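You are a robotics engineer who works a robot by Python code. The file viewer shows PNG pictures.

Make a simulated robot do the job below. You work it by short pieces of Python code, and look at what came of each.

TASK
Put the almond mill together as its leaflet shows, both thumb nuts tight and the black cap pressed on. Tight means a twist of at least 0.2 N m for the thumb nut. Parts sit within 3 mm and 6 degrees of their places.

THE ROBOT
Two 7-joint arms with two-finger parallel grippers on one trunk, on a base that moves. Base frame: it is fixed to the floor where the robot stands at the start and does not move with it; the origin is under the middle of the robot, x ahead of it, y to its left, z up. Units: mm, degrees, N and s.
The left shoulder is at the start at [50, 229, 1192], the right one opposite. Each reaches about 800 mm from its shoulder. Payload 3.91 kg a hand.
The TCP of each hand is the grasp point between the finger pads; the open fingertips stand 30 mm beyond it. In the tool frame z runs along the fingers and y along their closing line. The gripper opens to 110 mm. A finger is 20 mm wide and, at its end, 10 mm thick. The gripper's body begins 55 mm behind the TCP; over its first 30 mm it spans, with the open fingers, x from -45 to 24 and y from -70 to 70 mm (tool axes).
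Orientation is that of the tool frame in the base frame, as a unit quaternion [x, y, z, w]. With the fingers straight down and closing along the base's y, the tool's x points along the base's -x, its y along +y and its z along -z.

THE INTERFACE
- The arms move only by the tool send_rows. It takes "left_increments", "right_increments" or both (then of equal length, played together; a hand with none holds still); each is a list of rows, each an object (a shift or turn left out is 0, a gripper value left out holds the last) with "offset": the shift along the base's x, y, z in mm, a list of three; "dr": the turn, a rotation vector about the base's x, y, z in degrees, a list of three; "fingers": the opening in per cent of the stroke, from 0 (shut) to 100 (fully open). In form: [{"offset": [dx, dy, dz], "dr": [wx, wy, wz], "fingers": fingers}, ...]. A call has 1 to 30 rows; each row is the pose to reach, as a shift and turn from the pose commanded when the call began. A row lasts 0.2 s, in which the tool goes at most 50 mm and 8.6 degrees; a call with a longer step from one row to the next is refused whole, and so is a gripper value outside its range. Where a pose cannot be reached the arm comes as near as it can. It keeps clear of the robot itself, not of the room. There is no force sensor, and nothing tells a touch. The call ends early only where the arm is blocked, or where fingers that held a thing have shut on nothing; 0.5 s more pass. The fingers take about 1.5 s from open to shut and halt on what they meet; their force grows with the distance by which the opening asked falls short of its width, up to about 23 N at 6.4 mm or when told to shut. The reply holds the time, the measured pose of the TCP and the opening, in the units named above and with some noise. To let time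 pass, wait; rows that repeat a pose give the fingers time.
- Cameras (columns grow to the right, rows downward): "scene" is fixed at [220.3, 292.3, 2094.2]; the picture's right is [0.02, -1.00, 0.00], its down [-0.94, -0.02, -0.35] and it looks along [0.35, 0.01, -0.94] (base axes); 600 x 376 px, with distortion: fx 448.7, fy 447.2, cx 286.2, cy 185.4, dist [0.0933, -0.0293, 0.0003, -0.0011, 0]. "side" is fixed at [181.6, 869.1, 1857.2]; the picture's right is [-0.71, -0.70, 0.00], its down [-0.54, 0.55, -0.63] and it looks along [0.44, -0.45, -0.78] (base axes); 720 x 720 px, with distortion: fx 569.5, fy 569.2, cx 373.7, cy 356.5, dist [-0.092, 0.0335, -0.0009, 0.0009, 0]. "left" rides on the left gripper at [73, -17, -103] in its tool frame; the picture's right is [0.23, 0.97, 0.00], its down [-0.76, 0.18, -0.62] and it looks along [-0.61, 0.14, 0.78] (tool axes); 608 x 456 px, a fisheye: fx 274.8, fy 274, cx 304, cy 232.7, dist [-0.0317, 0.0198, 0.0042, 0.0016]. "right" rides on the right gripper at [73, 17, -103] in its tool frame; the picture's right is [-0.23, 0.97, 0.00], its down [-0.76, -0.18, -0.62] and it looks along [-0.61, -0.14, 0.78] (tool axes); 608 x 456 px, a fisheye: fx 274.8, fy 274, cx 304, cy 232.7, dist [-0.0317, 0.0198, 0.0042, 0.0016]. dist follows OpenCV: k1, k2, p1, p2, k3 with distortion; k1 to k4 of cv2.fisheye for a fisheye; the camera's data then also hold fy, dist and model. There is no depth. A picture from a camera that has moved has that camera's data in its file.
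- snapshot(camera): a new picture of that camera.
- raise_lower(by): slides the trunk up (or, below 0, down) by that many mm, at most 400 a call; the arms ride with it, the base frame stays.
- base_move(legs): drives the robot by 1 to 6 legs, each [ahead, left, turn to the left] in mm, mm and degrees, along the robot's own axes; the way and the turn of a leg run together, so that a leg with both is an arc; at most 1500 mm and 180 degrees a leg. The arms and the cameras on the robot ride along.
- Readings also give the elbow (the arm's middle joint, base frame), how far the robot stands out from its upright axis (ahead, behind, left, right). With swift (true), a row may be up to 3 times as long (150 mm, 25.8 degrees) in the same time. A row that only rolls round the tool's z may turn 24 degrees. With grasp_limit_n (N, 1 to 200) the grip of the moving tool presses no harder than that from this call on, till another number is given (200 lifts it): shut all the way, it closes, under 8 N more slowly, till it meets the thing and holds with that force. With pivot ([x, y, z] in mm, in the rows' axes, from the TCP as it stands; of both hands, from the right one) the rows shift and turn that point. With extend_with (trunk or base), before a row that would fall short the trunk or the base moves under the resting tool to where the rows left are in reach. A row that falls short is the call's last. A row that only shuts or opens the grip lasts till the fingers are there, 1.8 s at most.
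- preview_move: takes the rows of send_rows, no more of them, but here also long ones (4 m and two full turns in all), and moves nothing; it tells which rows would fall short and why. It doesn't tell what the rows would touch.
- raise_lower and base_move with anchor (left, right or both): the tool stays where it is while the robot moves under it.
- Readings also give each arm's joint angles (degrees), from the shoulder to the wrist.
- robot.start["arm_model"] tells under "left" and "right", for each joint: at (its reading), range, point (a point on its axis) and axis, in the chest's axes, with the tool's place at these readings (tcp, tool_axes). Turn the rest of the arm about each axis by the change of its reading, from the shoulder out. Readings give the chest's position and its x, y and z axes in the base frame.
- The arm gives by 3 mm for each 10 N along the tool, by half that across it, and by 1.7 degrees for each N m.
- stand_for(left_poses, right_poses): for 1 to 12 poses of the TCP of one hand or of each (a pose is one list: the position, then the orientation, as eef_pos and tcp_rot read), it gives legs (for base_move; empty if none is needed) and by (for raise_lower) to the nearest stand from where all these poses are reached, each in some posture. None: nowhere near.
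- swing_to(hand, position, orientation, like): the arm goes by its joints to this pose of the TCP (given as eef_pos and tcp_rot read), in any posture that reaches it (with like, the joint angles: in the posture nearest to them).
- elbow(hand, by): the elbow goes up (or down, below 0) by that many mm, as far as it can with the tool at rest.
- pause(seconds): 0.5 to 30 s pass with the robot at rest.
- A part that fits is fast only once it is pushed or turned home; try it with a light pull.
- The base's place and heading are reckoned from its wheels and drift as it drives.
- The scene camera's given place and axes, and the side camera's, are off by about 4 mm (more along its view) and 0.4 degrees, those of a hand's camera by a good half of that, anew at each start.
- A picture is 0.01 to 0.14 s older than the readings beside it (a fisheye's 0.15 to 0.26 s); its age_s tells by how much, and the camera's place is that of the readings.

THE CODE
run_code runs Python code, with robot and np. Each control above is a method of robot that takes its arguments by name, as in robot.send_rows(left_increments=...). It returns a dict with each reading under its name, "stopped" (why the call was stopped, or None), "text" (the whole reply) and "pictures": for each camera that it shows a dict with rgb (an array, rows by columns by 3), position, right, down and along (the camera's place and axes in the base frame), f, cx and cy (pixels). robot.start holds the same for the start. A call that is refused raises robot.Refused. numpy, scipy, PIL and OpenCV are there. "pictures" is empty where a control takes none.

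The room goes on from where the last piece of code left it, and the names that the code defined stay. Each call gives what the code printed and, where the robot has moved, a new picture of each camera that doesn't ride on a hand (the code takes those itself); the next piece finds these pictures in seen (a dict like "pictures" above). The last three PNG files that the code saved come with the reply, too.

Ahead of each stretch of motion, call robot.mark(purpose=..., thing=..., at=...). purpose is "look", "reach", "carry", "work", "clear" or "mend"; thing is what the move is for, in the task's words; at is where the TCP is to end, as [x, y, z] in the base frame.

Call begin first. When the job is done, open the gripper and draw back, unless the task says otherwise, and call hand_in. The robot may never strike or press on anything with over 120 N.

Request:
begin()

```text
The code runs in /workdir/runs/start0.
clock: 0.0
left_eef_pos: [276.7, 218.9, 1225.5]
left_tcp_rot: [0.0, 1.0, 0.0, 0.0]
left_gripper_width: 110.2
left_joint angles: [-10.0, 129.1, 48.5, 124.7, -39.6, 91.3, -123.9]
left_elbow: [97.5, 457.8, 1393.5]
right_eef_pos: [410.7, -70.7, 1180.8]
right_tcp_rot: [0.0, 1.0, -0.001, -0.001]
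right_gripper_width: 109.9
right_joint angles: [98.9, 23.1, -67.8, 97.5, -77.5, 114.1, -101.4]
right_elbow: [341.1, -336.3, 1243.5]
trunk travel left (down, up): [-412.0, 91.0]
robot x, y, heading: [1.4, -3.1, 0.0]
stands out: [455.0, 295.0, 531.0, 400.0]
chest position: [-0.2, 0.2, 1191.3]
chest axes: [[1.0, 0.0, 0.0], [0.0, 1.0, 0.0], [0.0, 0.0, 1.0]]
at 0 s; pictures: scene, side
```

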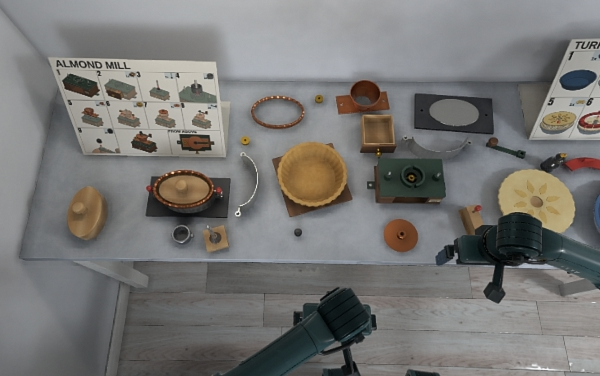

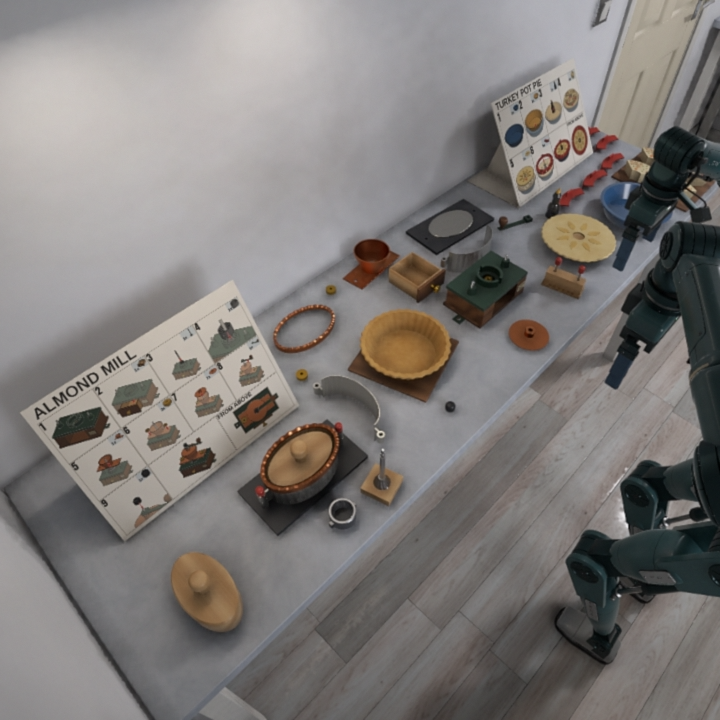

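```python
from PIL import Image
import cv2
print(robot.start.keys())
print(robot.start['text'])
P=robot.start['pictures']
for k,v in P.items():
    print(k,{a:(b if a!='rgb' else b.shape) for a,b in v.items()})
def crop(p,box,s,name):
    im=Image.fromarray(p['rgb'] if isinstance(p,dict) else p).crop(box)
    im=im.resize((int(im.width*s),int(im.height*s)),Image.LANCZOS); im.save(name)
crop(P['scene'],(40,45,240,170),6,'a.png')
crop(P['side'],(10,270,310,550),4,'b.png')
print(robot.start['arm_model'])
```

```text
dict_keys(['stopped', 'text', 'clock', 'left_eef_pos', 'left_tcp_rot', 'left_gripper_width', 'left_joint angles', 'left_elbow', 'right_eef_pos', 'right_tcp_rot', 'right_gripper_width', 'right_joint angles', 'right_elbow', 'trunk travel left (down, up)', 'robot x, y, heading', 'stands out', 'chest position', 'chest axes', 'pictures', 'arm_model'])
clock: 0.0
left_eef_pos: [276.7, 218.9, 1225.5]
left_tcp_rot: [0.0, 1.0, 0.0, 0.0]
left_gripper_width: 110.2
left_joint angles: [-10.0, 129.1, 48.5, 124.7, -39.6, 91.3, -123.9]
left_elbow: [97.5, 457.8, 1393.5]
right_eef_pos: [410.7, -70.7, 1180.8]
right_tcp_rot: [0.0, 1.0, -0.001, -0.001]
right_gripper_width: 109.9
right_joint angles: [98.9, 23.1, -67.8, 97.5, -77.5, 114.1, -101.4]
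right_elbow: [341.1, -336.3, 1243.5]
trunk travel left (down, up): [-412.0, 91.0]
robot x, y, heading: [1.4, -3.1, 0.0]
stands out: [455.0, 295.0, 531.0, 400.0]
chest position: [-0.2, 0.2, 1191.3]
chest axes: [[1.0, 0.0, 0.0], [0.0, 1.0, 0.0], [0.0, 0.0, 1.0]]
scene {'position': array([ 220.3,  292.3, 2094.2]), 'right': array([ 0.0183, -0.9998,  0.    ]), 'down': array([-0.9356, -0.0171, -0.3527]), 'along': array([ 0.3526,  0.0065, -0.9357]), 'f': 448.7, 'cx': 286.2, 'cy': 185.4, 'fy': 447.2, 'dist': array([ 0.0933, -0.0293,  0.0003, -0.0011,  0.    ]), 'model': 'radial', 'age_s': 0.025, 'rgb': (376, 600, 3)}
right {'position': array([ 336.8,  -53.7, 1284.3]), 'right': array([ 2.270e-01,  9.739e-01, -3.000e-04]), 'down': array([ 0.7615, -0.1773,  0.6235]), 'along': array([ 0.6072, -0.1417, -0.7819]), 'f': 274.8, 'cx': 304.0, 'cy': 232.7, 'fy': 274.0, 'dist': array([-0.0317,  0.0198,  0.0042,  0.0016]), 'model': 'fisheye', 'age_s': 0.227, 'rgb': (456, 608, 3)}
left {'position': array([ 202.1,  200.7, 1330.7]), 'right': array([-0.2273,  0.9739, -0.    ]), 'down': array([0.7615, 0.1778, 0.6232]), 'along': array([ 0.6069,  0.1416, -0.7821]), 'f': 274.8, 'cx': 304.0, 'cy': 232.7, 'fy': 274.0, 'dist': array([-0.0317,  0.0198,  0.0042,  0.0016]), 'model': 'fisheye', 'age_s': 0.197, 'rgb': (456, 608, 3)}
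side {'position': array([ 181.6,  869.1, 1857.2]), 'right': array([-0.7144, -0.6997,  0.    ]), 'down': array([-0.5424,  0.5538, -0.6318]), 'along': array([ 0.4421, -0.4514, -0.7752]), 'f': 569.5, 'cx': 373.7, 'cy': 356.5, 'fy': 569.2, 'dist': array([-0.092 ,  0.0335, -0.0009,  0.0009,  0.    ]), 'model': 'radial', 'age_s': 0.032, 'rgb': (720, 720, 3)}
{'left': {'at': [-9.97, 129.07, 48.45, 124.73, -39.57, 91.27, -123.86], 'range': [[-66.0, 170.0], [-23.0, 147.0], [-147.0, 147.0], [2.0, 144.0], [-164.0, 164.0], [-115.0, 115.0], [-172.0, 172.0]], 'point': [[50.0, 164.6, 0.0], [50.0, 229.0, 0.0], [60.1, 301.2, 57.7], [98.9, 460.3, 201.6], [162.8, 388.0, 219.1], [276.5, 218.6, 223.7], [276.5, 218.6, 168.7]], 'axis': [[0.0, -1.0, 0.0], [0.9849, 0.0, -0.1731], [-0.1091, -0.7764, -0.6207], [0.648, 0.418, -0.6367], [-0.5573, 0.83, -0.0224], [0.8302, 0.5575, 0.0002], [-0.0003, 0.0001, 1.0]], 'slides': [False, False, False, False, False, False, False], 'tcp': [276.5, 218.6, 33.7], 'tool_axes': [[-1.0, -0.0004, -0.0003], [-0.0004, 1.0, -0.0001], [0.0003, -0.0001, -1.0]]}, 'right': {'at': [98.91, 23.12, -67.78, 97.45, -77.54, 114.07, -101.37], 'range': [[-66.0, 170.0], [-23.0, 147.0], [-147.0, 147.0], [2.0, 144.0], [-164.0, 164.0], [-115.0, 115.0], [-172.0, 172.0]], 'point': [[50.0, -164.6, 0.0], [50.0, -229.0, 0.0], [134.5, -265.5, 13.2], [337.7, -333.7, 52.8], [373.8, -253.3, 95.8], [410.5, -70.7, 179.0], [410.5, -70.7, 124.0]], 'axis': [[0.0, -1.0, 0.0], [0.1549, 0.0, -0.9879], [0.9086, -0.3926, 0.1425], [-0.2901, -0.3478, 0.8916], [0.1801, 0.8952, 0.4077], [-0.9804, 0.1972, 0.0], [0.0, 0.0, -1.0]], 'slides': [False, False, False, False, False, False, False], 'tcp': [410.5, -70.7, -11.0], 'tool_axes': [[-1.0, 0.0001, 0.0], [0.0001, 1.0, 0.0], [0.0, 0.0, -1.0]]}}
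at 0 s; pictures: a.png, b.png
```

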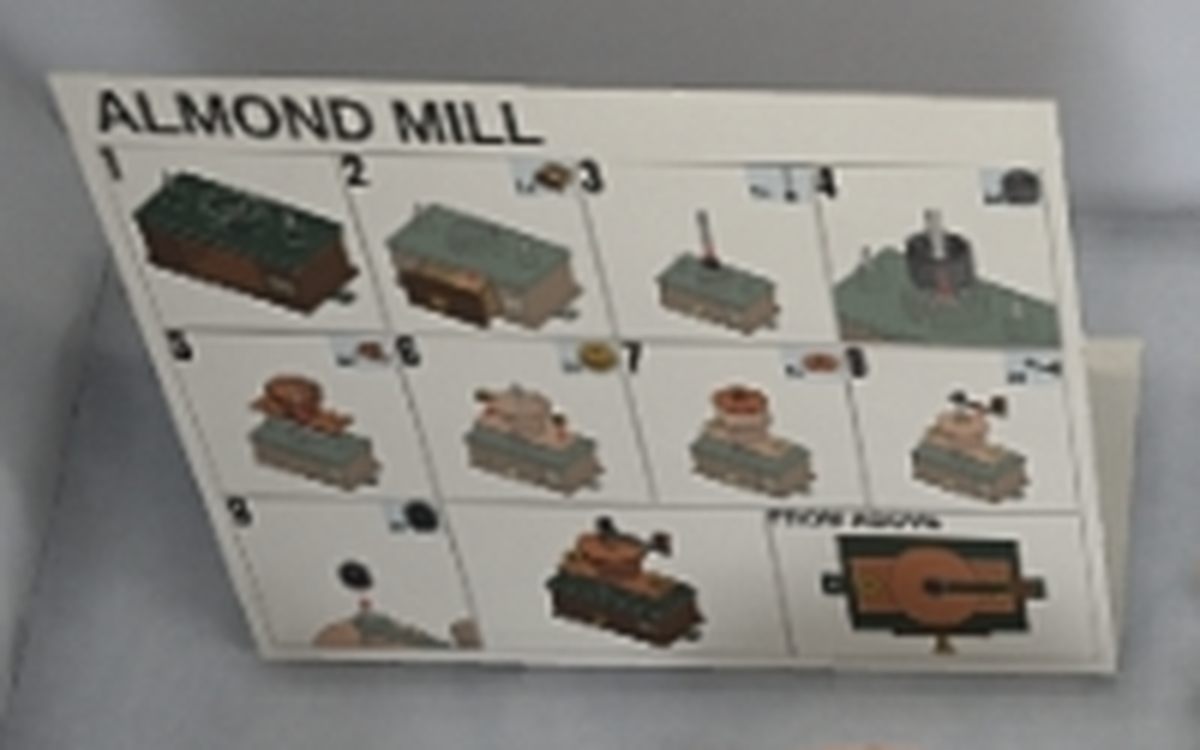

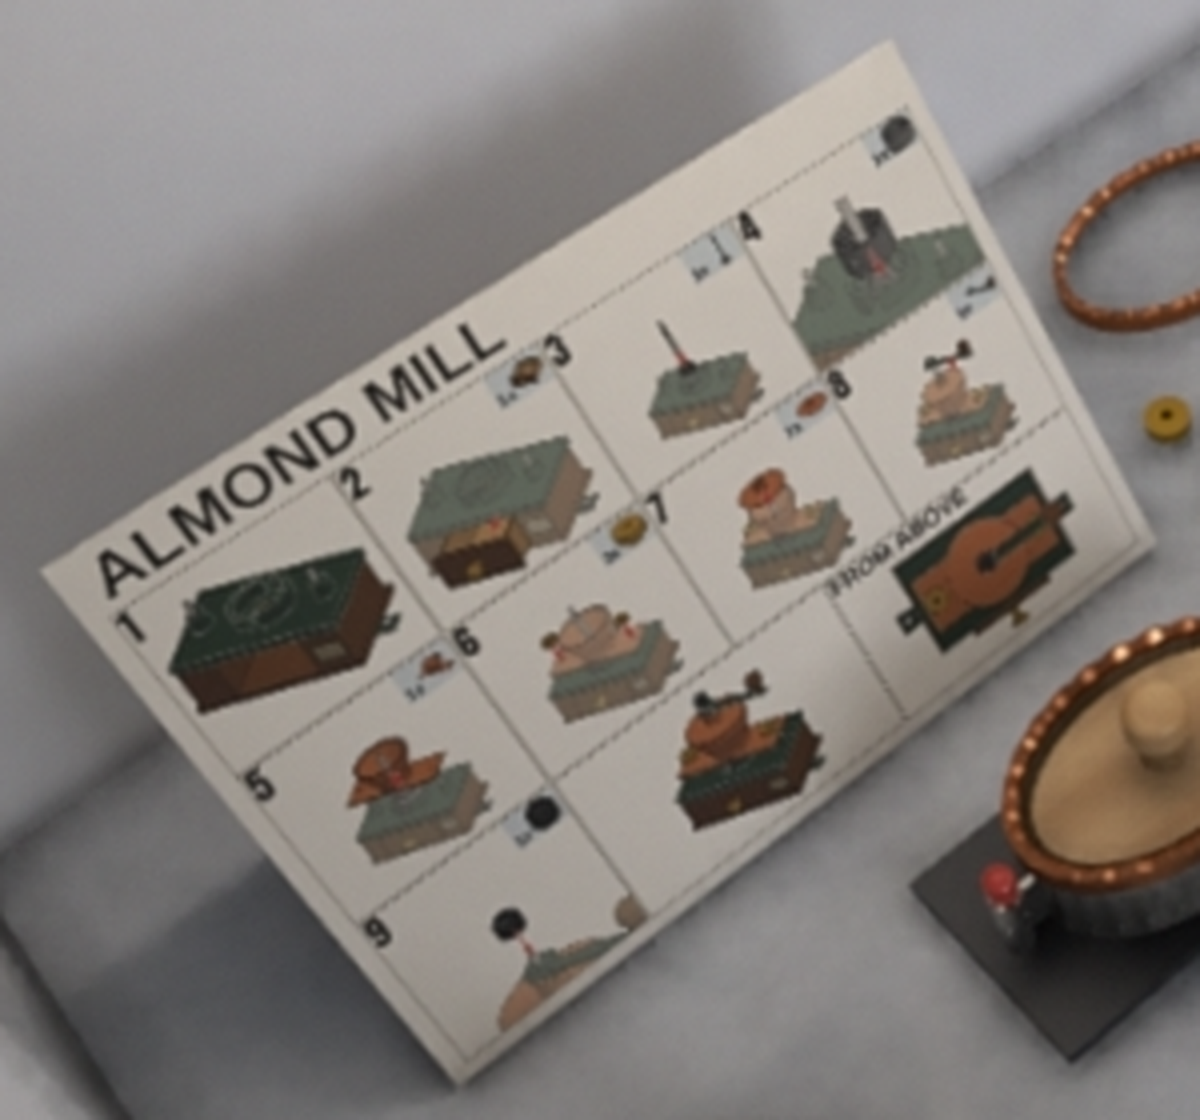

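```python
crop(P['scene'],(300,60,600,270),4,'a.png')
crop(P['side'],(300,180,620,430),4,'b.png')
Image.fromarray(np.hstack([P['left']['rgb'],P['right']['rgb']])).save('c.png')
```

```text
at 0 s; pictures: a.png, b.png, c.png
```

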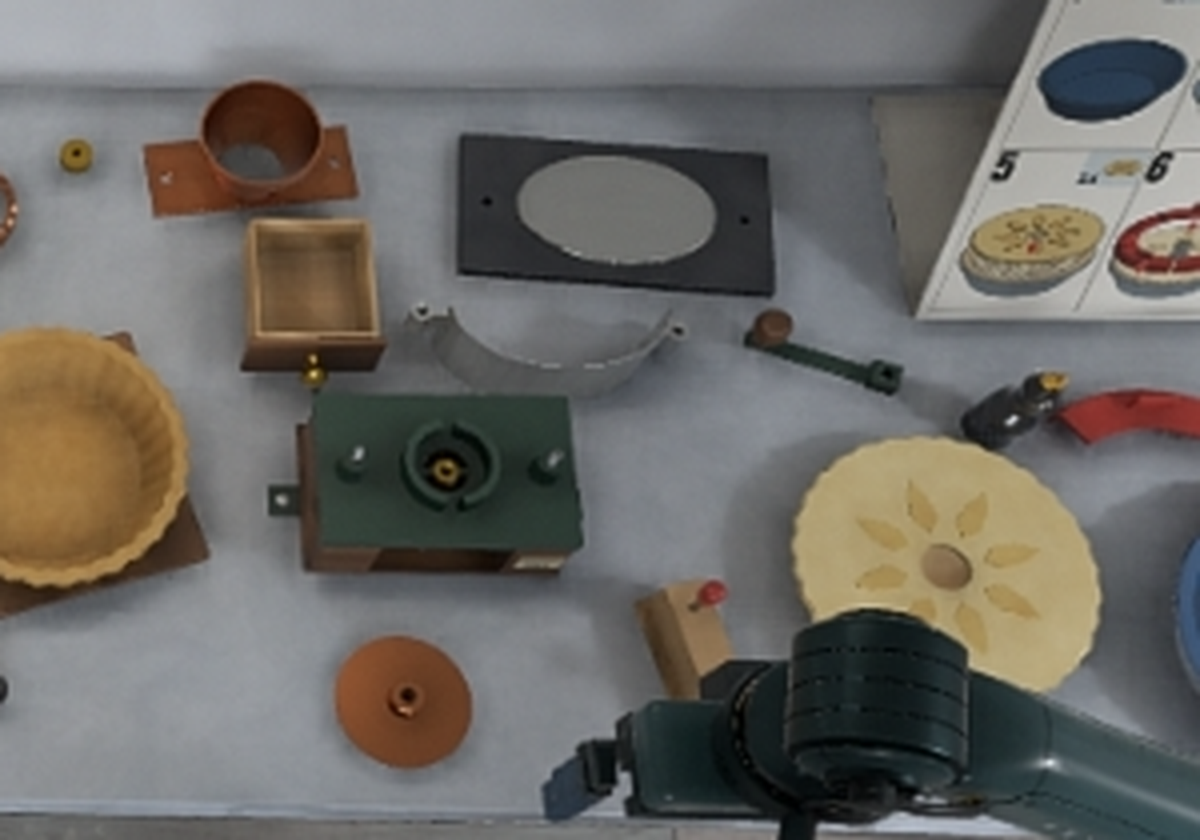

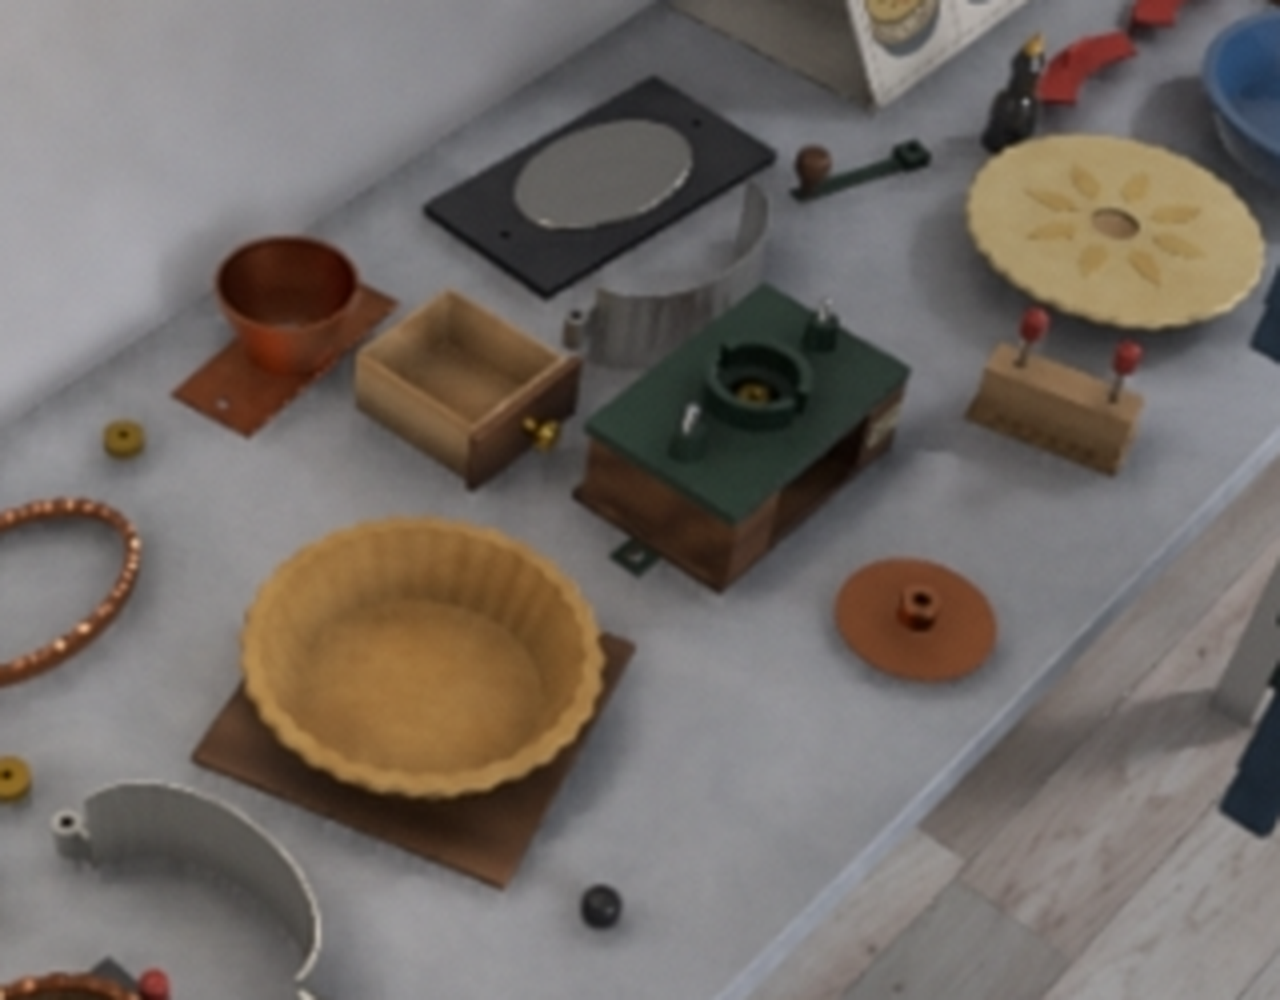

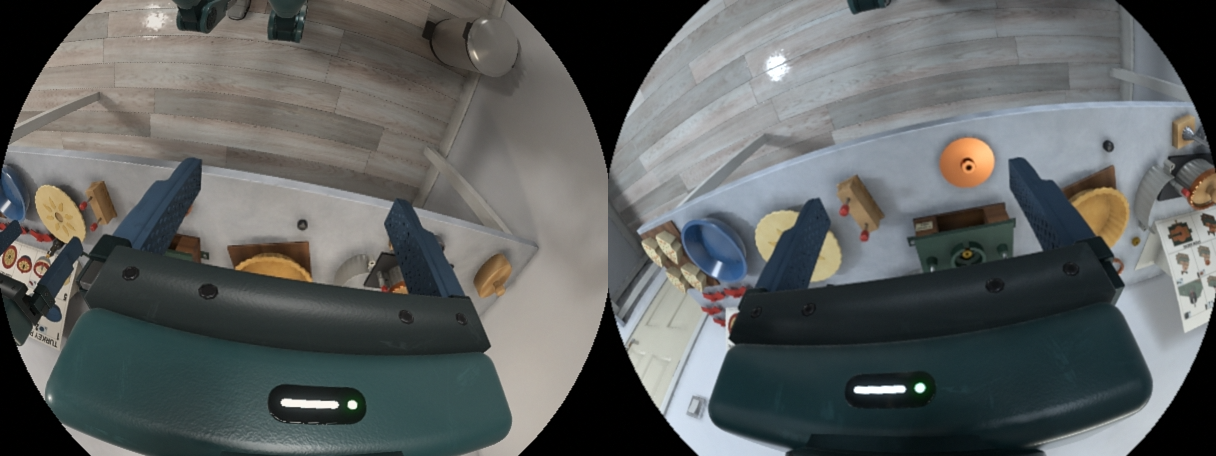

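```python
from scipy.spatial.transform import Rotation as Rot
from scipy.optimize import least_squares
def snap(cam,n=1):
    ps=[robot.snapshot(camera=cam)['pictures'][cam] for i in range(n)]
    p=dict(ps[-1]); 
    p['rgb']=np.mean([q['rgb'].astype(float) for q in ps],0).round().astype(np.uint8)
    for k in ('position','right','down','along'): p[k]=np.mean([q[k] for q in ps],0)
    return p
def Kof(p): return np.array([[p['f'],0,p['cx']],[0,p['fy'],p['cy']],[0,0,1.]])
def Rof(p):
    M=np.array([p['right'],p['down'],p['along']]).T
    u,s,v=np.linalg.svd(M); return u@v
def ray(p,uv):
    uv=np.array(uv,float).reshape(-1,1,2)
    if p['model']=='fisheye': n=cv2.fisheye.undistortPoints(uv,Kof(p),np.array(p['dist'],float))
    else: n=cv2.undistortPoints(uv,Kof(p),np.array(p['dist'],float))
    n=n.reshape(-1,2); d=np.c_[n,np.ones(len(n))]@Rof(p).T
    d/=np.linalg.norm(d,axis=1)[:,None]
    return d if len(d)>1 else d[0]
def proj(p,X):
    X=np.array(X,float); one=X.ndim==1
    c=(X.reshape(-1,3)-p['position'])@Rof(p)
    k=p['dist']
    if p['model']=='fisheye':
        r=np.hypot(c[:,0],c[:,1]); th=np.arctan2(r,c[:,2])
        td=th*(1+k[0]*th**2+k[1]*th**4+k[2]*th**6+k[3]*th**8)
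        x=c[:,0]/np.maximum(r,1e-9)*td; y=c[:,1]/np.maximum(r,1e-9)*td
    else:
        a=c[:,0]/c[:,2]; b=c[:,1]/c[:,2]; r2=a*a+b*b
        m=1+k[0]*r2+k[1]*r2**2+k[4]*r2**3
        x=a*m+2*k[2]*a*b+k[3]*(r2+2*a*a); y=b*m+k[2]*(r2+2*b*b)+2*k[3]*a*b
    o=np.c_[x*p['f']+p['cx'],y*p['fy']+p['cy']]
    return o[0] if one else o
def onz(p,uv,z):
    d=ray(p,uv)
    if d.ndim==1: return p['position']+d*(z-p['position'][2])/d[2]
    return p['position']+d*((z-p['position'][2])/d[:,2])[:,None]
def tri(*obs):
    A=np.zeros((3,3)); b=np.zeros(3)
    for p,uv in obs:
        d=ray(p,uv); M=np.eye(3)-np.outer(d,d); A+=M; b+=M@p['position']
    X=np.linalg.solve(A,b)
    return X.round(1),[ (proj(p,X)-uv).round(1).tolist() for p,uv in obs]
from PIL import ImageDraw
def view(p,box,s,name=None,pts=None,grid=10,gamma=1.0,lines=None):
    a=p['rgb'].astype(float)/255
    a=(a**gamma*255).astype(np.uint8)
    im=Image.fromarray(a).crop(box); im=im.resize((int(im.width*s),int(im.height*s)),Image.BICUBIC)
    d=ImageDraw.Draw(im)
    f=lambda u,v:((u-box[0]+.5)*s,(v-box[1]+.5)*s)
    if grid:
        for u in range(-(-box[0]//grid)*grid,box[2],grid):
            x=f(u,0)[0]; d.line([x,0,x,6],fill='yellow'); d.text((x+2,6),str(u),fill='yellow')
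        for v in range(-(-box[1]//grid)*grid,box[3],grid):
            y=f(0,v)[1]; d.line([0,y,6,y],fill='yellow'); d.text((8,y-5),str(v),fill='yellow')
    if pts is not None:
        for q in proj(p,np.array(pts).reshape(-1,3)):
            x,y=f(*q); d.ellipse([x-1,y-1,x+1,y+1],fill='red')
    if name: im.save(name)
    return im
def cat(ims,name,vert=False):
    if vert:
        W=max(i.width for i in ims);H=sum(i.height for i in ims)
    else:
        W=sum(i.width for i in ims);H=max(i.height for i in ims)
    o=Image.new('RGB',(W,H));x=0
    for i in ims:
        o.paste(i,(0,x) if vert else (x,0)); x+=i.height if vert else i.width
    if name: o.save(name)
    return o
S0=snap('scene',10); D0=snap('side',10); R0=snap('right',8); L0=snap('left',8)
cat([view(S0,(160,205,240,265),8),view(D0,(320,440,410,540),8)],'a.png')
cat([view(S0,(360,140,455,215),8,gamma=.7),view(D0,(435,240,535,335),8,gamma=.7)],'b.png')
view(R0,(280,125,440,285),6,'c.png',gamma=.7)
```

```text
at 0 s; pictures: a.png, b.png, c.png
```

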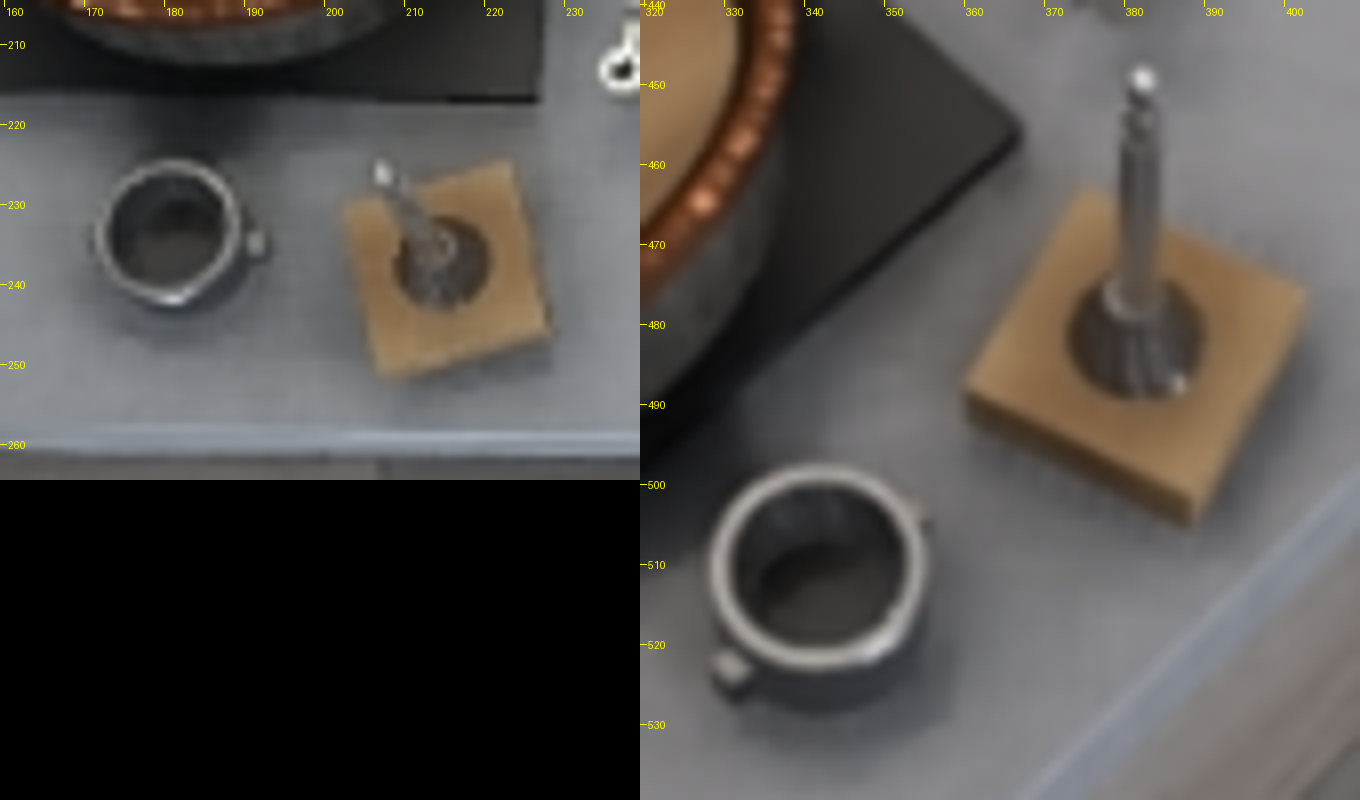

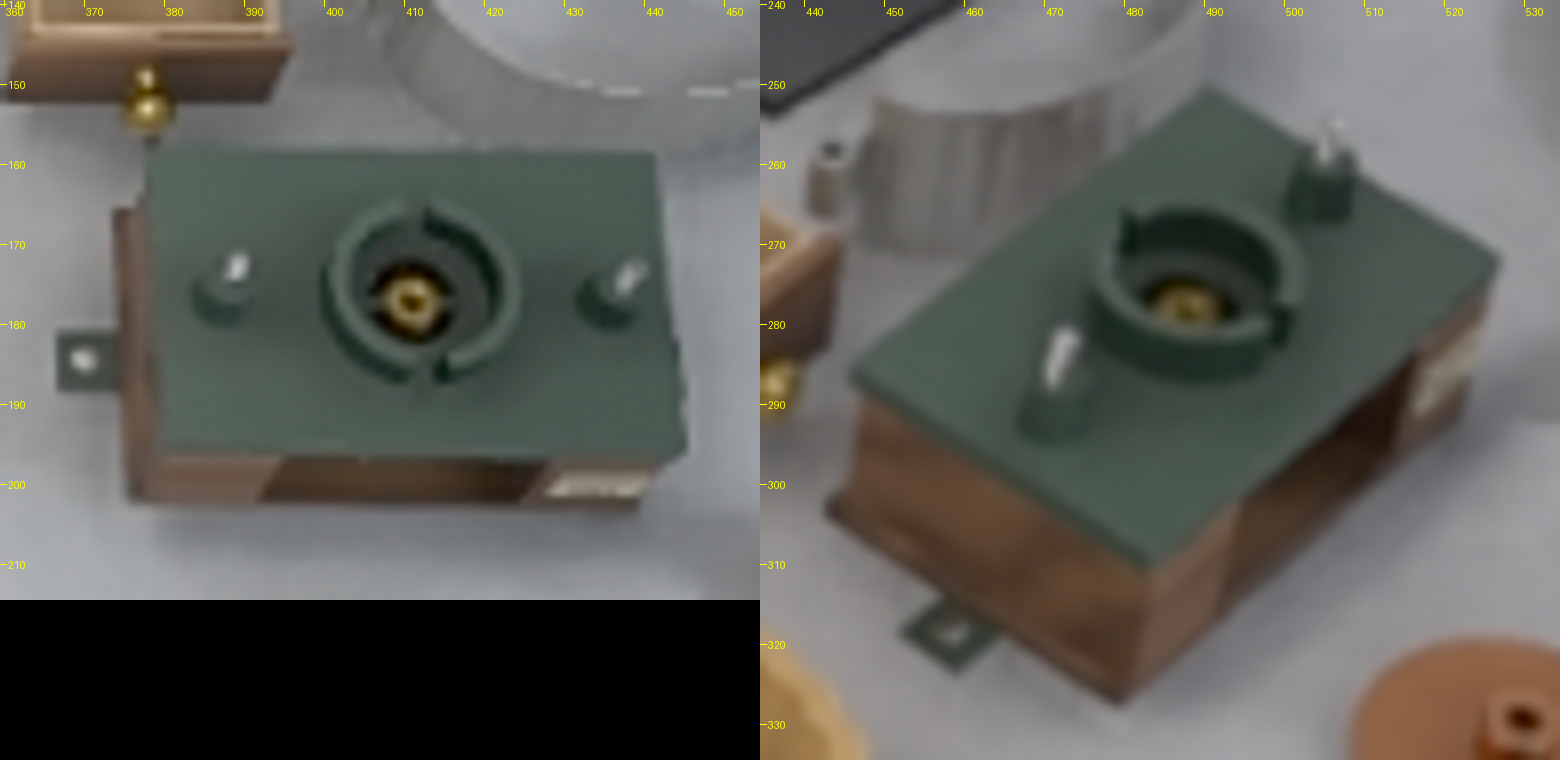

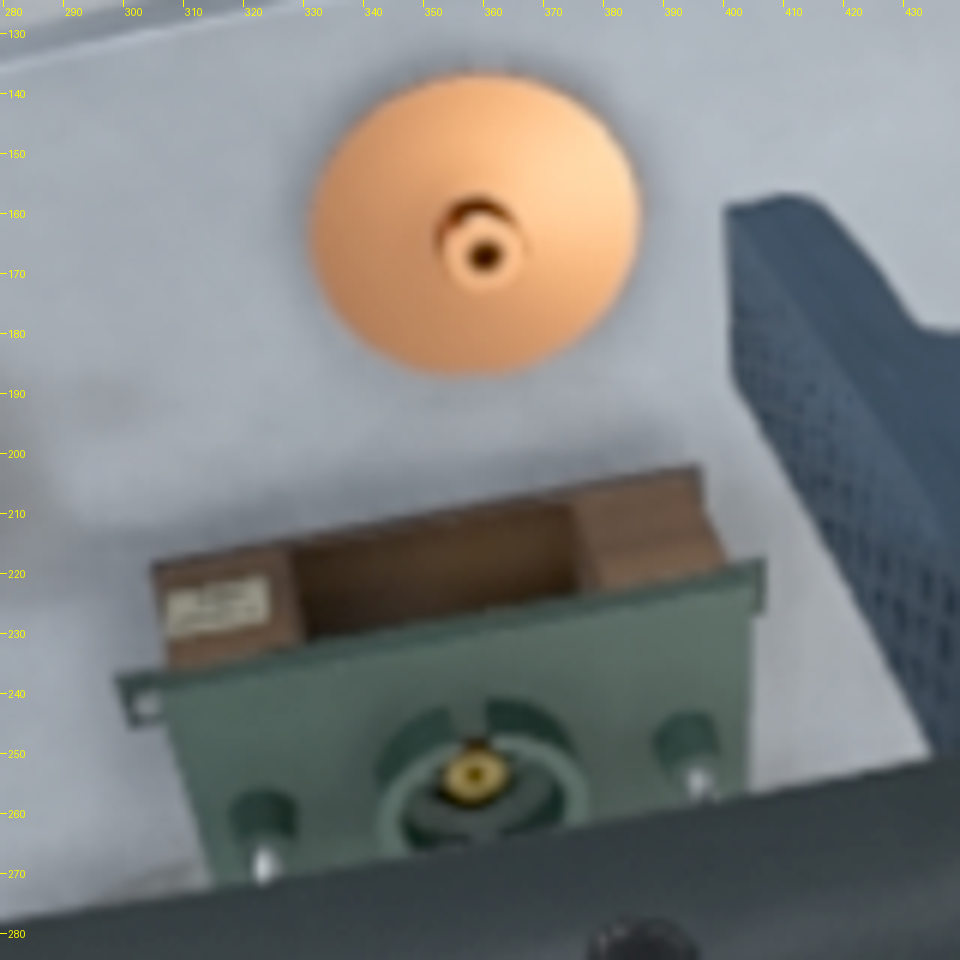

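```python
cat([view(S0,(310,72,405,162),8,gamma=.7),view(D0,(320,230,455,310),7,gamma=.7)],'a.png')
cat([cat([view(S0,(480,130,535,165),10,gamma=.7),view(D0,(490,205,545,240),10,gamma=.7)],None),
cat([view(S0,(375,215,430,255),10,gamma=.7),view(D0,(500,315,555,355),10,gamma=.7)],None),
cat([view(S0,(285,222,310,245),10,gamma=.7),view(D0,(438,395,463,418),10,gamma=.7),view(S0,(233,130,258,153),10,gamma=.7),view(D0,(290,363,315,386),10,gamma=.7)],None)],'b.png',True)
# rectified leaflet
def rect(p,c,W=1400,H=1000):
    M=cv2.getPerspectiveTransform(np.float32(c),np.float32([[0,0],[W,0],[W,H],[0,H]]))
    return cv2.warpPerspective(p['rgb'],M,(W,H),flags=cv2.INTER_LANCZOS4)
a=rect(D0,[(20,412),(232,280),(298.5,406),(124.5,541)])
a=cv2.addWeighted(a,2.2,cv2.GaussianBlur(a,(0,0),6),-1.1,0)
Image.fromarray(a).save('c.png')
```

```text
at 0 s; pictures: a.png, b.png, c.png
```

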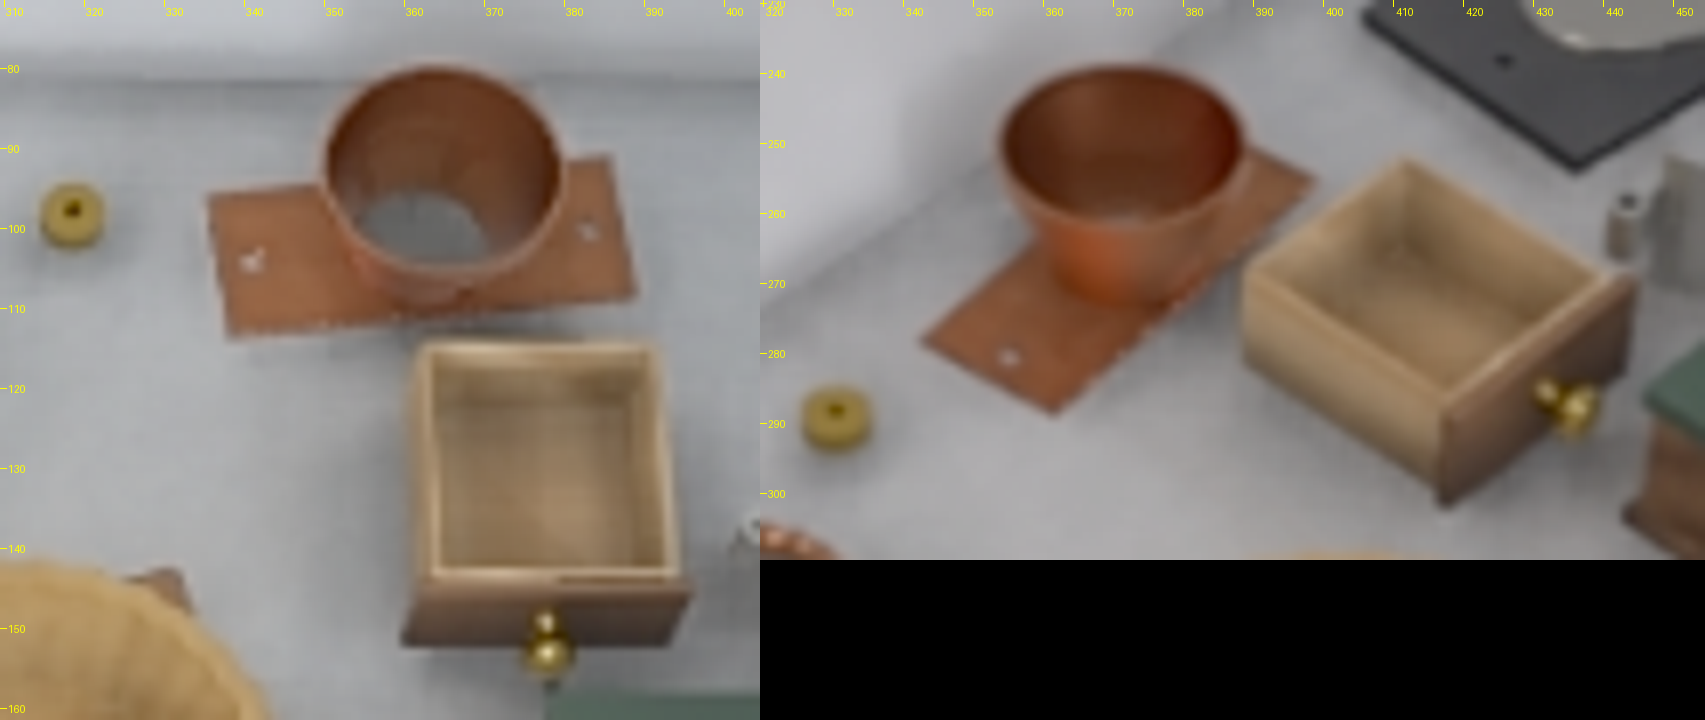

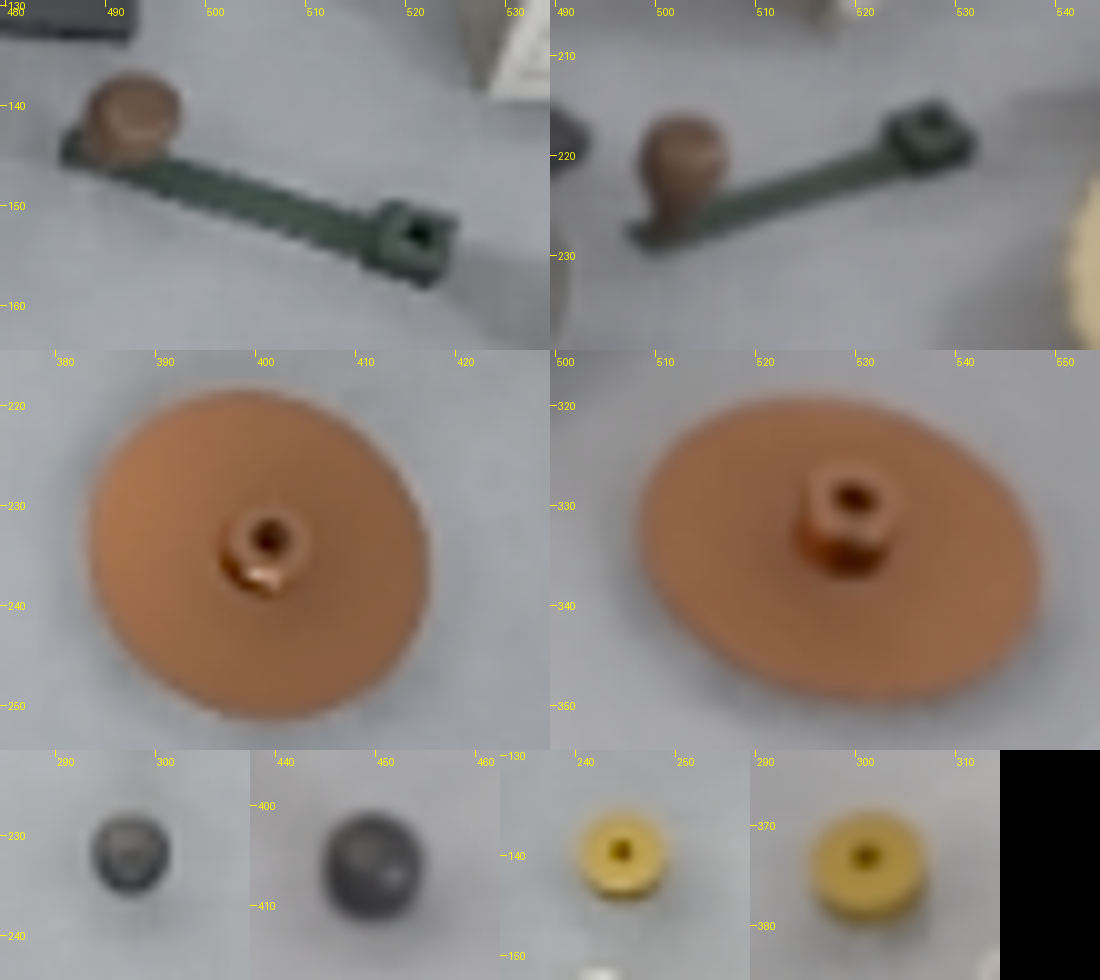

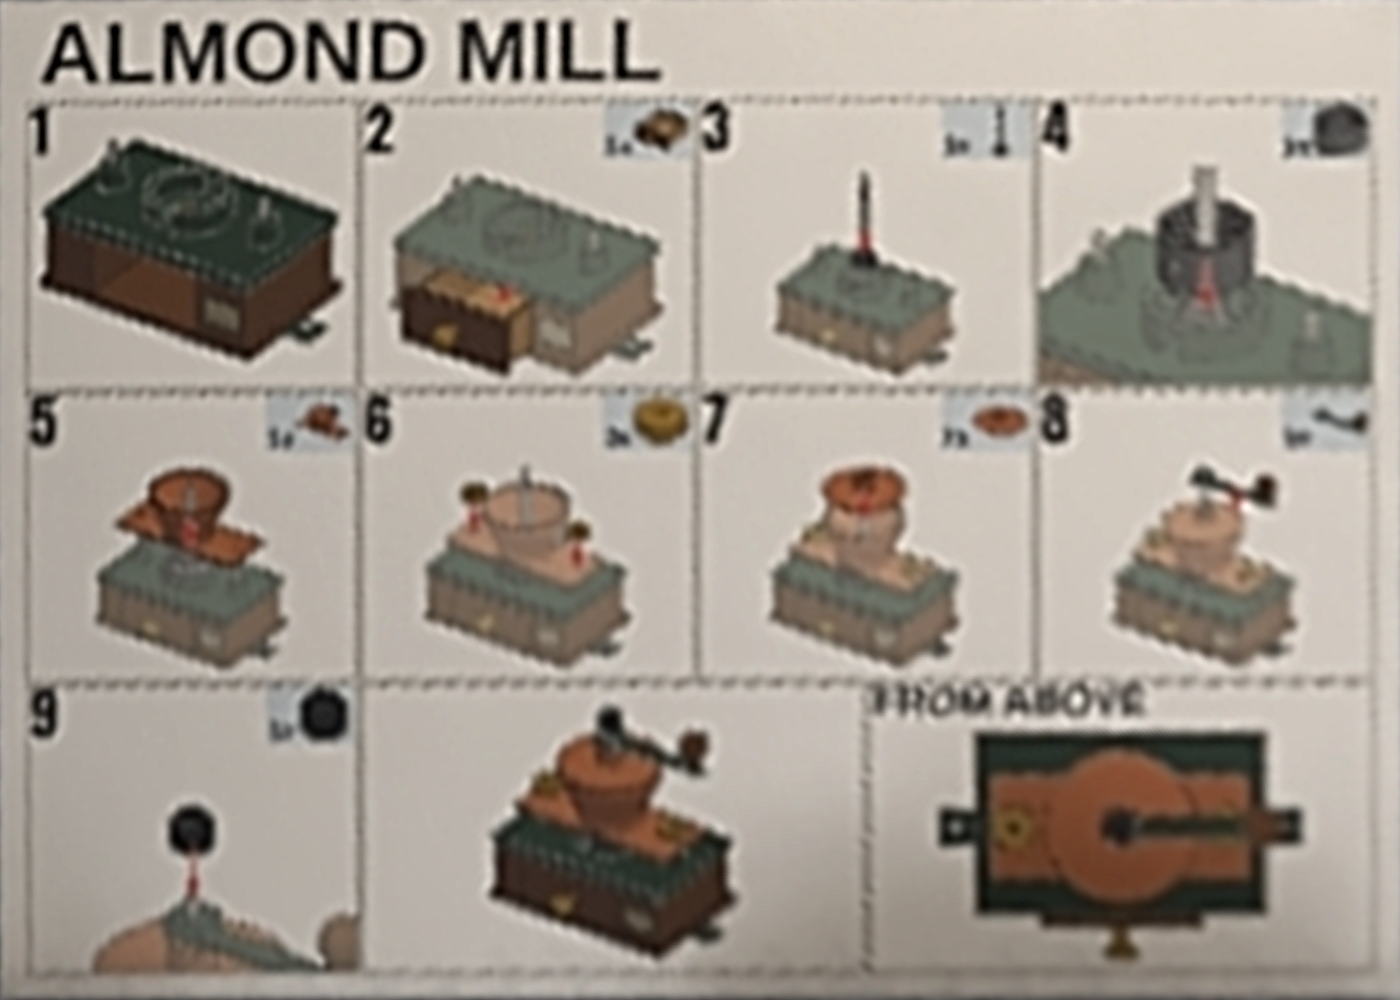

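```python
def px(box,s,x,y,x0=0,y0=0): return (box[0]+(x-x0)/s-.5, box[1]+(y-y0)/s-.5)
sA=lambda x,y:px((360,140),8,x,y); dA=lambda x,y:px((435,240),8,x,y,760); rA=lambda x,y:px((280,125),6,x,y)
sB=lambda x,y:px((310,72),8,x,y); dB=lambda x,y:px((320,230),7,x,y,760)
sC=lambda x,y:px((160,205),8,x,y); dC=lambda x,y:px((320,440),8,x,y,640)
O={
'top FL':[(S0,sA(162,452)),(D0,dA(1152,560)),(R0,rA(765,560))],
'top FR':[(S0,sA(688,452)),(D0,dA(1502,258)),(R0,rA(150,685))],
'top BL':[(S0,sA(146,148)),(D0,dA(850,372))],
'top BR':[(S0,sA(655,153)),(D0,dA(1212,86))],
'bush':[(S0,sA(412,302)),(D0,dA(1188,310)),(R0,rA(475,775))],
'studL':[(S0,sA(238,262)),(D0,dA(1066,333)),(R0,rA(705,792))],
'studR':[(S0,sA(637,266)),(D0,dA(1337,122)),(R0,rA(268,875))],
'screwL':[(S0,sA(84,360)),(D0,dA(953,630))],
'base FL':[(S0,sA(128,503)),(D0,dA(1120,707)),(R0,rA(700,465))],
'lidhole':[(S0,px((375,215),10,269,539,0,350)),(D0,px((500,315),10,853,498,550,350)),(R0,rA(485,256))],
'nutA':[(S0,sB(73,209)),(D0,dB(836,410))],
'nutB':[(S0,px((233,130),10,622,851,500,750)),(D0,px((290,363),10,866,857,750,750))],
'cap':[(S0,px((285,222),10,131,855,0,750)),(D0,px((438,395),10,372,867,250,750))],
'crankhole':[(S0,px((480,130),10,420,233)),(D0,px((490,205),10,931,124,550))],
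'crankknob':[(S0,px((480,130),10,135,115)),(D0,px((490,205),10,684,155,550))],
'crankend':[(S0,px((480,130),10,65,143)),(D0,px((490,205),10,637,238,550))],
'hop FL':[(S0,sB(228,340)),(D0,dB(1055,416))],
'hop BL':[(S0,sB(206,195)),(D0,dB(918,341))],
'hop FR':[(S0,sB(638,298)),(D0,dB(1319,180))],
'hop holeL':[(S0,sB(252,261)),(D0,dB(1009,357))],
'hop rim':[(S0,sB(443,167)),(D0,dB(1122,141))],
'dr BL':[(S0,sB(420,343)),(D0,dB(1243,270))],
'dr BR':[(S0,sB(659,343)),(D0,dB(1408,157))],
'dr FLtop':[(S0,sB(416,590)),(D0,dB(1447,425))],
'dr FRtop':[(S0,sB(694,591)),(D0,dB(1638,283))],
'dr FLbot':[(S0,sB(401,646)),(D0,dB(1447,508))],
'dr knob':[(S0,sB(548,655)),(D0,dB(1576,411))],
'shaft top':[(S0,sC(382,172)),(D0,dC(1143,77))],
'cone base':[(S0,sC(442,263)),(D0,dC(1136,338))],
'blk1':[(S0,sC(342,205)),(D0,dC(964,385))],
'blk2':[(S0,sC(510,160)),(D0,dC(1086,185))],
'blk3':[(S0,sC(549,333)),(D0,dC(1309,290))],
'blk4':[(S0,sC(380,380)),(D0,dC(1195,498))],
'ring':[(S0,sC(170,229)),(D0,dC(818,566))],
}
for k,o in O.items(): print(k,*tri(*o))
```

```text
top FL [629.5  51.7 926.3] [[-3.2, 1.4], [1.2, -0.3], [-3.1, 3.7]]
top FR [ 635.6 -128.7  921.3] [[-2.9, 1.2], [-0.1, -0.4], [-3.4, 2.4]]
top BL [755.7  37.6 905.9] [[0.1, 0.7], [-0.6, -0.5]]
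top BR [ 754.6 -141.3  910.3] [[0.1, 0.6], [-0.6, -0.4]]
bush [687.7 -38.9 926.2] [[-2.7, 1.1], [0.2, -0.8], [-2.8, 1.7]]
studL [687.8  26.1 956.1] [[-2.3, 1.6], [0.3, 0.4], [-2.7, 4.0]]
studR [ 689.1 -106.2  955.1] [[-3.0, 1.6], [-0.3, -0.0], [-3.7, 3.4]]
screwL [695.1  52.7 849.1] [[0.1, 0.6], [-0.6, -0.4]]
base FL [632.7  50.4 863.9] [[-2.6, 1.1], [0.5, -1.3], [-2.4, 1.4]]
lidhole [537.5 -11.7 884.1] [[-2.7, 1.0], [0.4, -1.3], [-2.7, 1.3]]
nutA [987.1 203.3 855.6] [[0.0, 0.1], [-0.1, -0.1]]
nutB [837.1 431.1 851.6] [[0.0, 0.0], [-0.0, -0.0]]
cap [546.7 265.6 847.6] [[0.1, 0.5], [-0.5, -0.4]]
crankhole [ 802.8 -397.   853.1] [[0.1, 0.6], [-0.5, -0.4]]
crankknob [ 831.8 -310.9  872.3] [[0.1, 0.5], [-0.4, -0.3]]
crankend [ 836.1 -302.4  845.2] [[0.1, 0.4], [-0.3, -0.2]]
hop FL [936.7 141.8 843.6] [[-0.0, -0.1], [0.1, 0.1]]
hop BL [1001.8  149.2  843.6] [[0.0, 0.1], [-0.1, -0.1]]
hop FR [956.1 -19.8 845. ] [[0.0, 0.1], [-0.1, -0.1]]
hop holeL [972.  131.4 843.2] [[0.0, 0.1], [-0.1, -0.1]]
hop rim [978.3  65.3 902.7] [[0.0, 0.1], [-0.1, -0.1]]
dr BL [908.8  74.5 889.6] [[0.1, 0.3], [-0.3, -0.2]]
dr BR [911.1 -16.5 886.3] [[0.1, 0.5], [-0.4, -0.4]]
dr FLtop [806.7  79.  885. ] [[0.1, 0.4], [-0.4, -0.3]]
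dr FRtop [806.3 -23.  886.4] [[0.1, 0.7], [-0.6, -0.5]]
dr FLbot [802.9  78.9 845.9] [[0.0, 0.1], [-0.1, -0.1]]
dr knob [788.9  28.2 868.6] [[0.1, 0.3], [-0.3, -0.2]]
shaft top [523.7 499.  982.6] [[0.0, 0.3], [-0.4, -0.3]]
cone base [525.  498.7 855.9] [[0.1, 0.5], [-0.6, -0.5]]
blk1 [546.2 535.9 854. ] [[0.1, 0.4], [-0.5, -0.4]]
blk2 [562.7 477.5 856.2] [[0.1, 0.5], [-0.6, -0.5]]
blk3 [502.1 459.9 855.8] [[-0.0, -0.1], [0.1, 0.1]]
blk4 [485.4 517.8 852.7] [[-0.0, -0.0], [0.1, 0.0]]
ring [535.5 594.2 859.1] [[0.1, 0.4], [-0.4, -0.3]]
at 0 s; pictures: none, as the robot has not moved
```

```python
r=robot.snapshot(camera='right'); print(r['text'], r.keys())
A=[]
for i in range(12):
    r=robot.snapshot(camera='right'); p=r['pictures']['right']; A.append(np.r_[p['position'],p['along']*57.3,p['right']*57.3])
A=np.array(A); np.set_printoptions(suppress=True,precision=3,linewidth=160); print(A.mean(0),A.std(0))
print('edge',onz(S0,[(160,258),(240,259),(430,263),(22,257)],848)); print('back',onz(S0,[(240,81),(400,82),(500,83)],848))
for pos in ([987,203,880],[978,65,900],[850,28,900],[524,499,980],[535,594,880],[690,-45,1000]):
    print(pos,robot.stand_for(left_poses=[pos+[0,1,0,0]]))
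    print(pos,robot.stand_for(right_poses=[pos+[0,1,0,0]]))
cat([view(D0,(520,100,720,720),1.7,gamma=.6,grid=50),view(L0,(100,0,400,200),3,gamma=.6,grid=50)],'a.png')
view(S0,(150,200,600,376),3,'b.png',gamma=.6,grid=50)
```

```text
taken dict_keys(['stopped', 'text', 'taken', 'pictures'])
[ 336.8    -53.7   1284.3     34.793   -8.119  -44.803   13.007   55.804   -0.017] [0. 0. 0. 0. 0. 0. 0. 0. 0.]
edge [[ 467.91   646.455  848.   ]
 [ 467.844  425.493  848.   ]
 [ 467.835  -99.884  848.   ]
 [ 468.035 1015.46   848.   ]]
back [[1049.107  456.801  848.   ]
 [1053.312  -58.791  848.   ]
 [1050.788 -371.389  848.   ]]
[987, 203, 880] {'stopped': None, 'text': 'legs: [[225.0, 75.0, 0.0], [0.0, 0.0, -60.0]]\nby: -100.0', 'legs': [[225.0, 75.0, 0.0], [0.0, 0.0, -60.0]], 'by': -100.0, 'pictures': {}}
[987, 203, 880] {'stopped': None, 'text': 'legs: [[225.0, 225.0, 0.0], [0.0, 0.0, 60.0]]\nby: -100.0', 'legs': [[225.0, 225.0, 0.0], [0.0, 0.0, 60.0]], 'by': -100.0, 'pictures': {}}
[978, 65, 900] {'stopped': None, 'text': 'legs: [[225.0, 0.0, 0.0], [0.0, 0.0, -60.0]]\nby: -100.0', 'legs': [[225.0, 0.0, 0.0], [0.0, 0.0, -60.0]], 'by': -100.0, 'pictures': {}}
[978, 65, 900] {'stopped': None, 'text': 'legs: [[225.0, 75.0, 0.0], [0.0, 0.0, 60.0]]\nby: -100.0', 'legs': [[225.0, 75.0, 0.0], [0.0, 0.0, 60.0]], 'by': -100.0, 'pictures': {}}
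[850, 28, 900] {'stopped': None, 'text': 'legs: [[225.0, -75.0, 0.0], [0.0, 0.0, -30.0]]\nby: 0.0', 'legs': [[225.0, -75.0, 0.0], [0.0, 0.0, -30.0]], 'by': 0.0, 'pictures': {}}
[850, 28, 900] {'stopped': None, 'text': 'legs: [[300.0, 75.0, 0.0], [0.0, 0.0, 15.0]]\nby: -100.0', 'legs': [[300.0, 75.0, 0.0], [0.0, 0.0, 15.0]], 'by': -100.0, 'pictures': {}}
[524, 499, 980] {'stopped': None, 'text': 'legs: [[75.0, 0.0, 0.0]]\nby: 0.0', 'legs': [[75.0, 0.0, 0.0]], 'by': 0.0, 'pictures': {}}
[524, 499, 980] {'stopped': None, 'text': 'legs: [[150.0, 375.0, 0.0]]\nby: 0.0', 'legs': [[150.0, 375.0, 0.0]], 'by': 0.0, 'pictures': {}}
[535, 594, 880] {'stopped': None, 'text': 'legs: [[75.0, 150.0, 0.0]]\nby: 0.0', 'legs': [[75.0, 150.0, 0.0]], 'by': 0.0, 'pictures': {}}
[535, 594, 880] {'stopped': None, 'text': 'legs: [[225.0, 450.0, 0.0]]\nby: 0.0', 'legs': [[225.0, 450.0, 0.0]], 'by': 0.0, 'pictures': {}}
[690, -45, 1000] {'stopped': None, 'text': 'legs: [[225.0, -75.0, 0.0]]\nby: 0.0', 'legs': [[225.0, -75.0, 0.0]], 'by': 0.0, 'pictures': {}}
[690, -45, 1000] {'stopped': None, 'text': 'legs: [[225.0, 0.0, 0.0]]\nby: 0.0', 'legs': [[225.0, 0.0, 0.0]], 'by': 0.0, 'pictures': {}}
at 0 s; pictures: scene, side, a.png, b.png
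```

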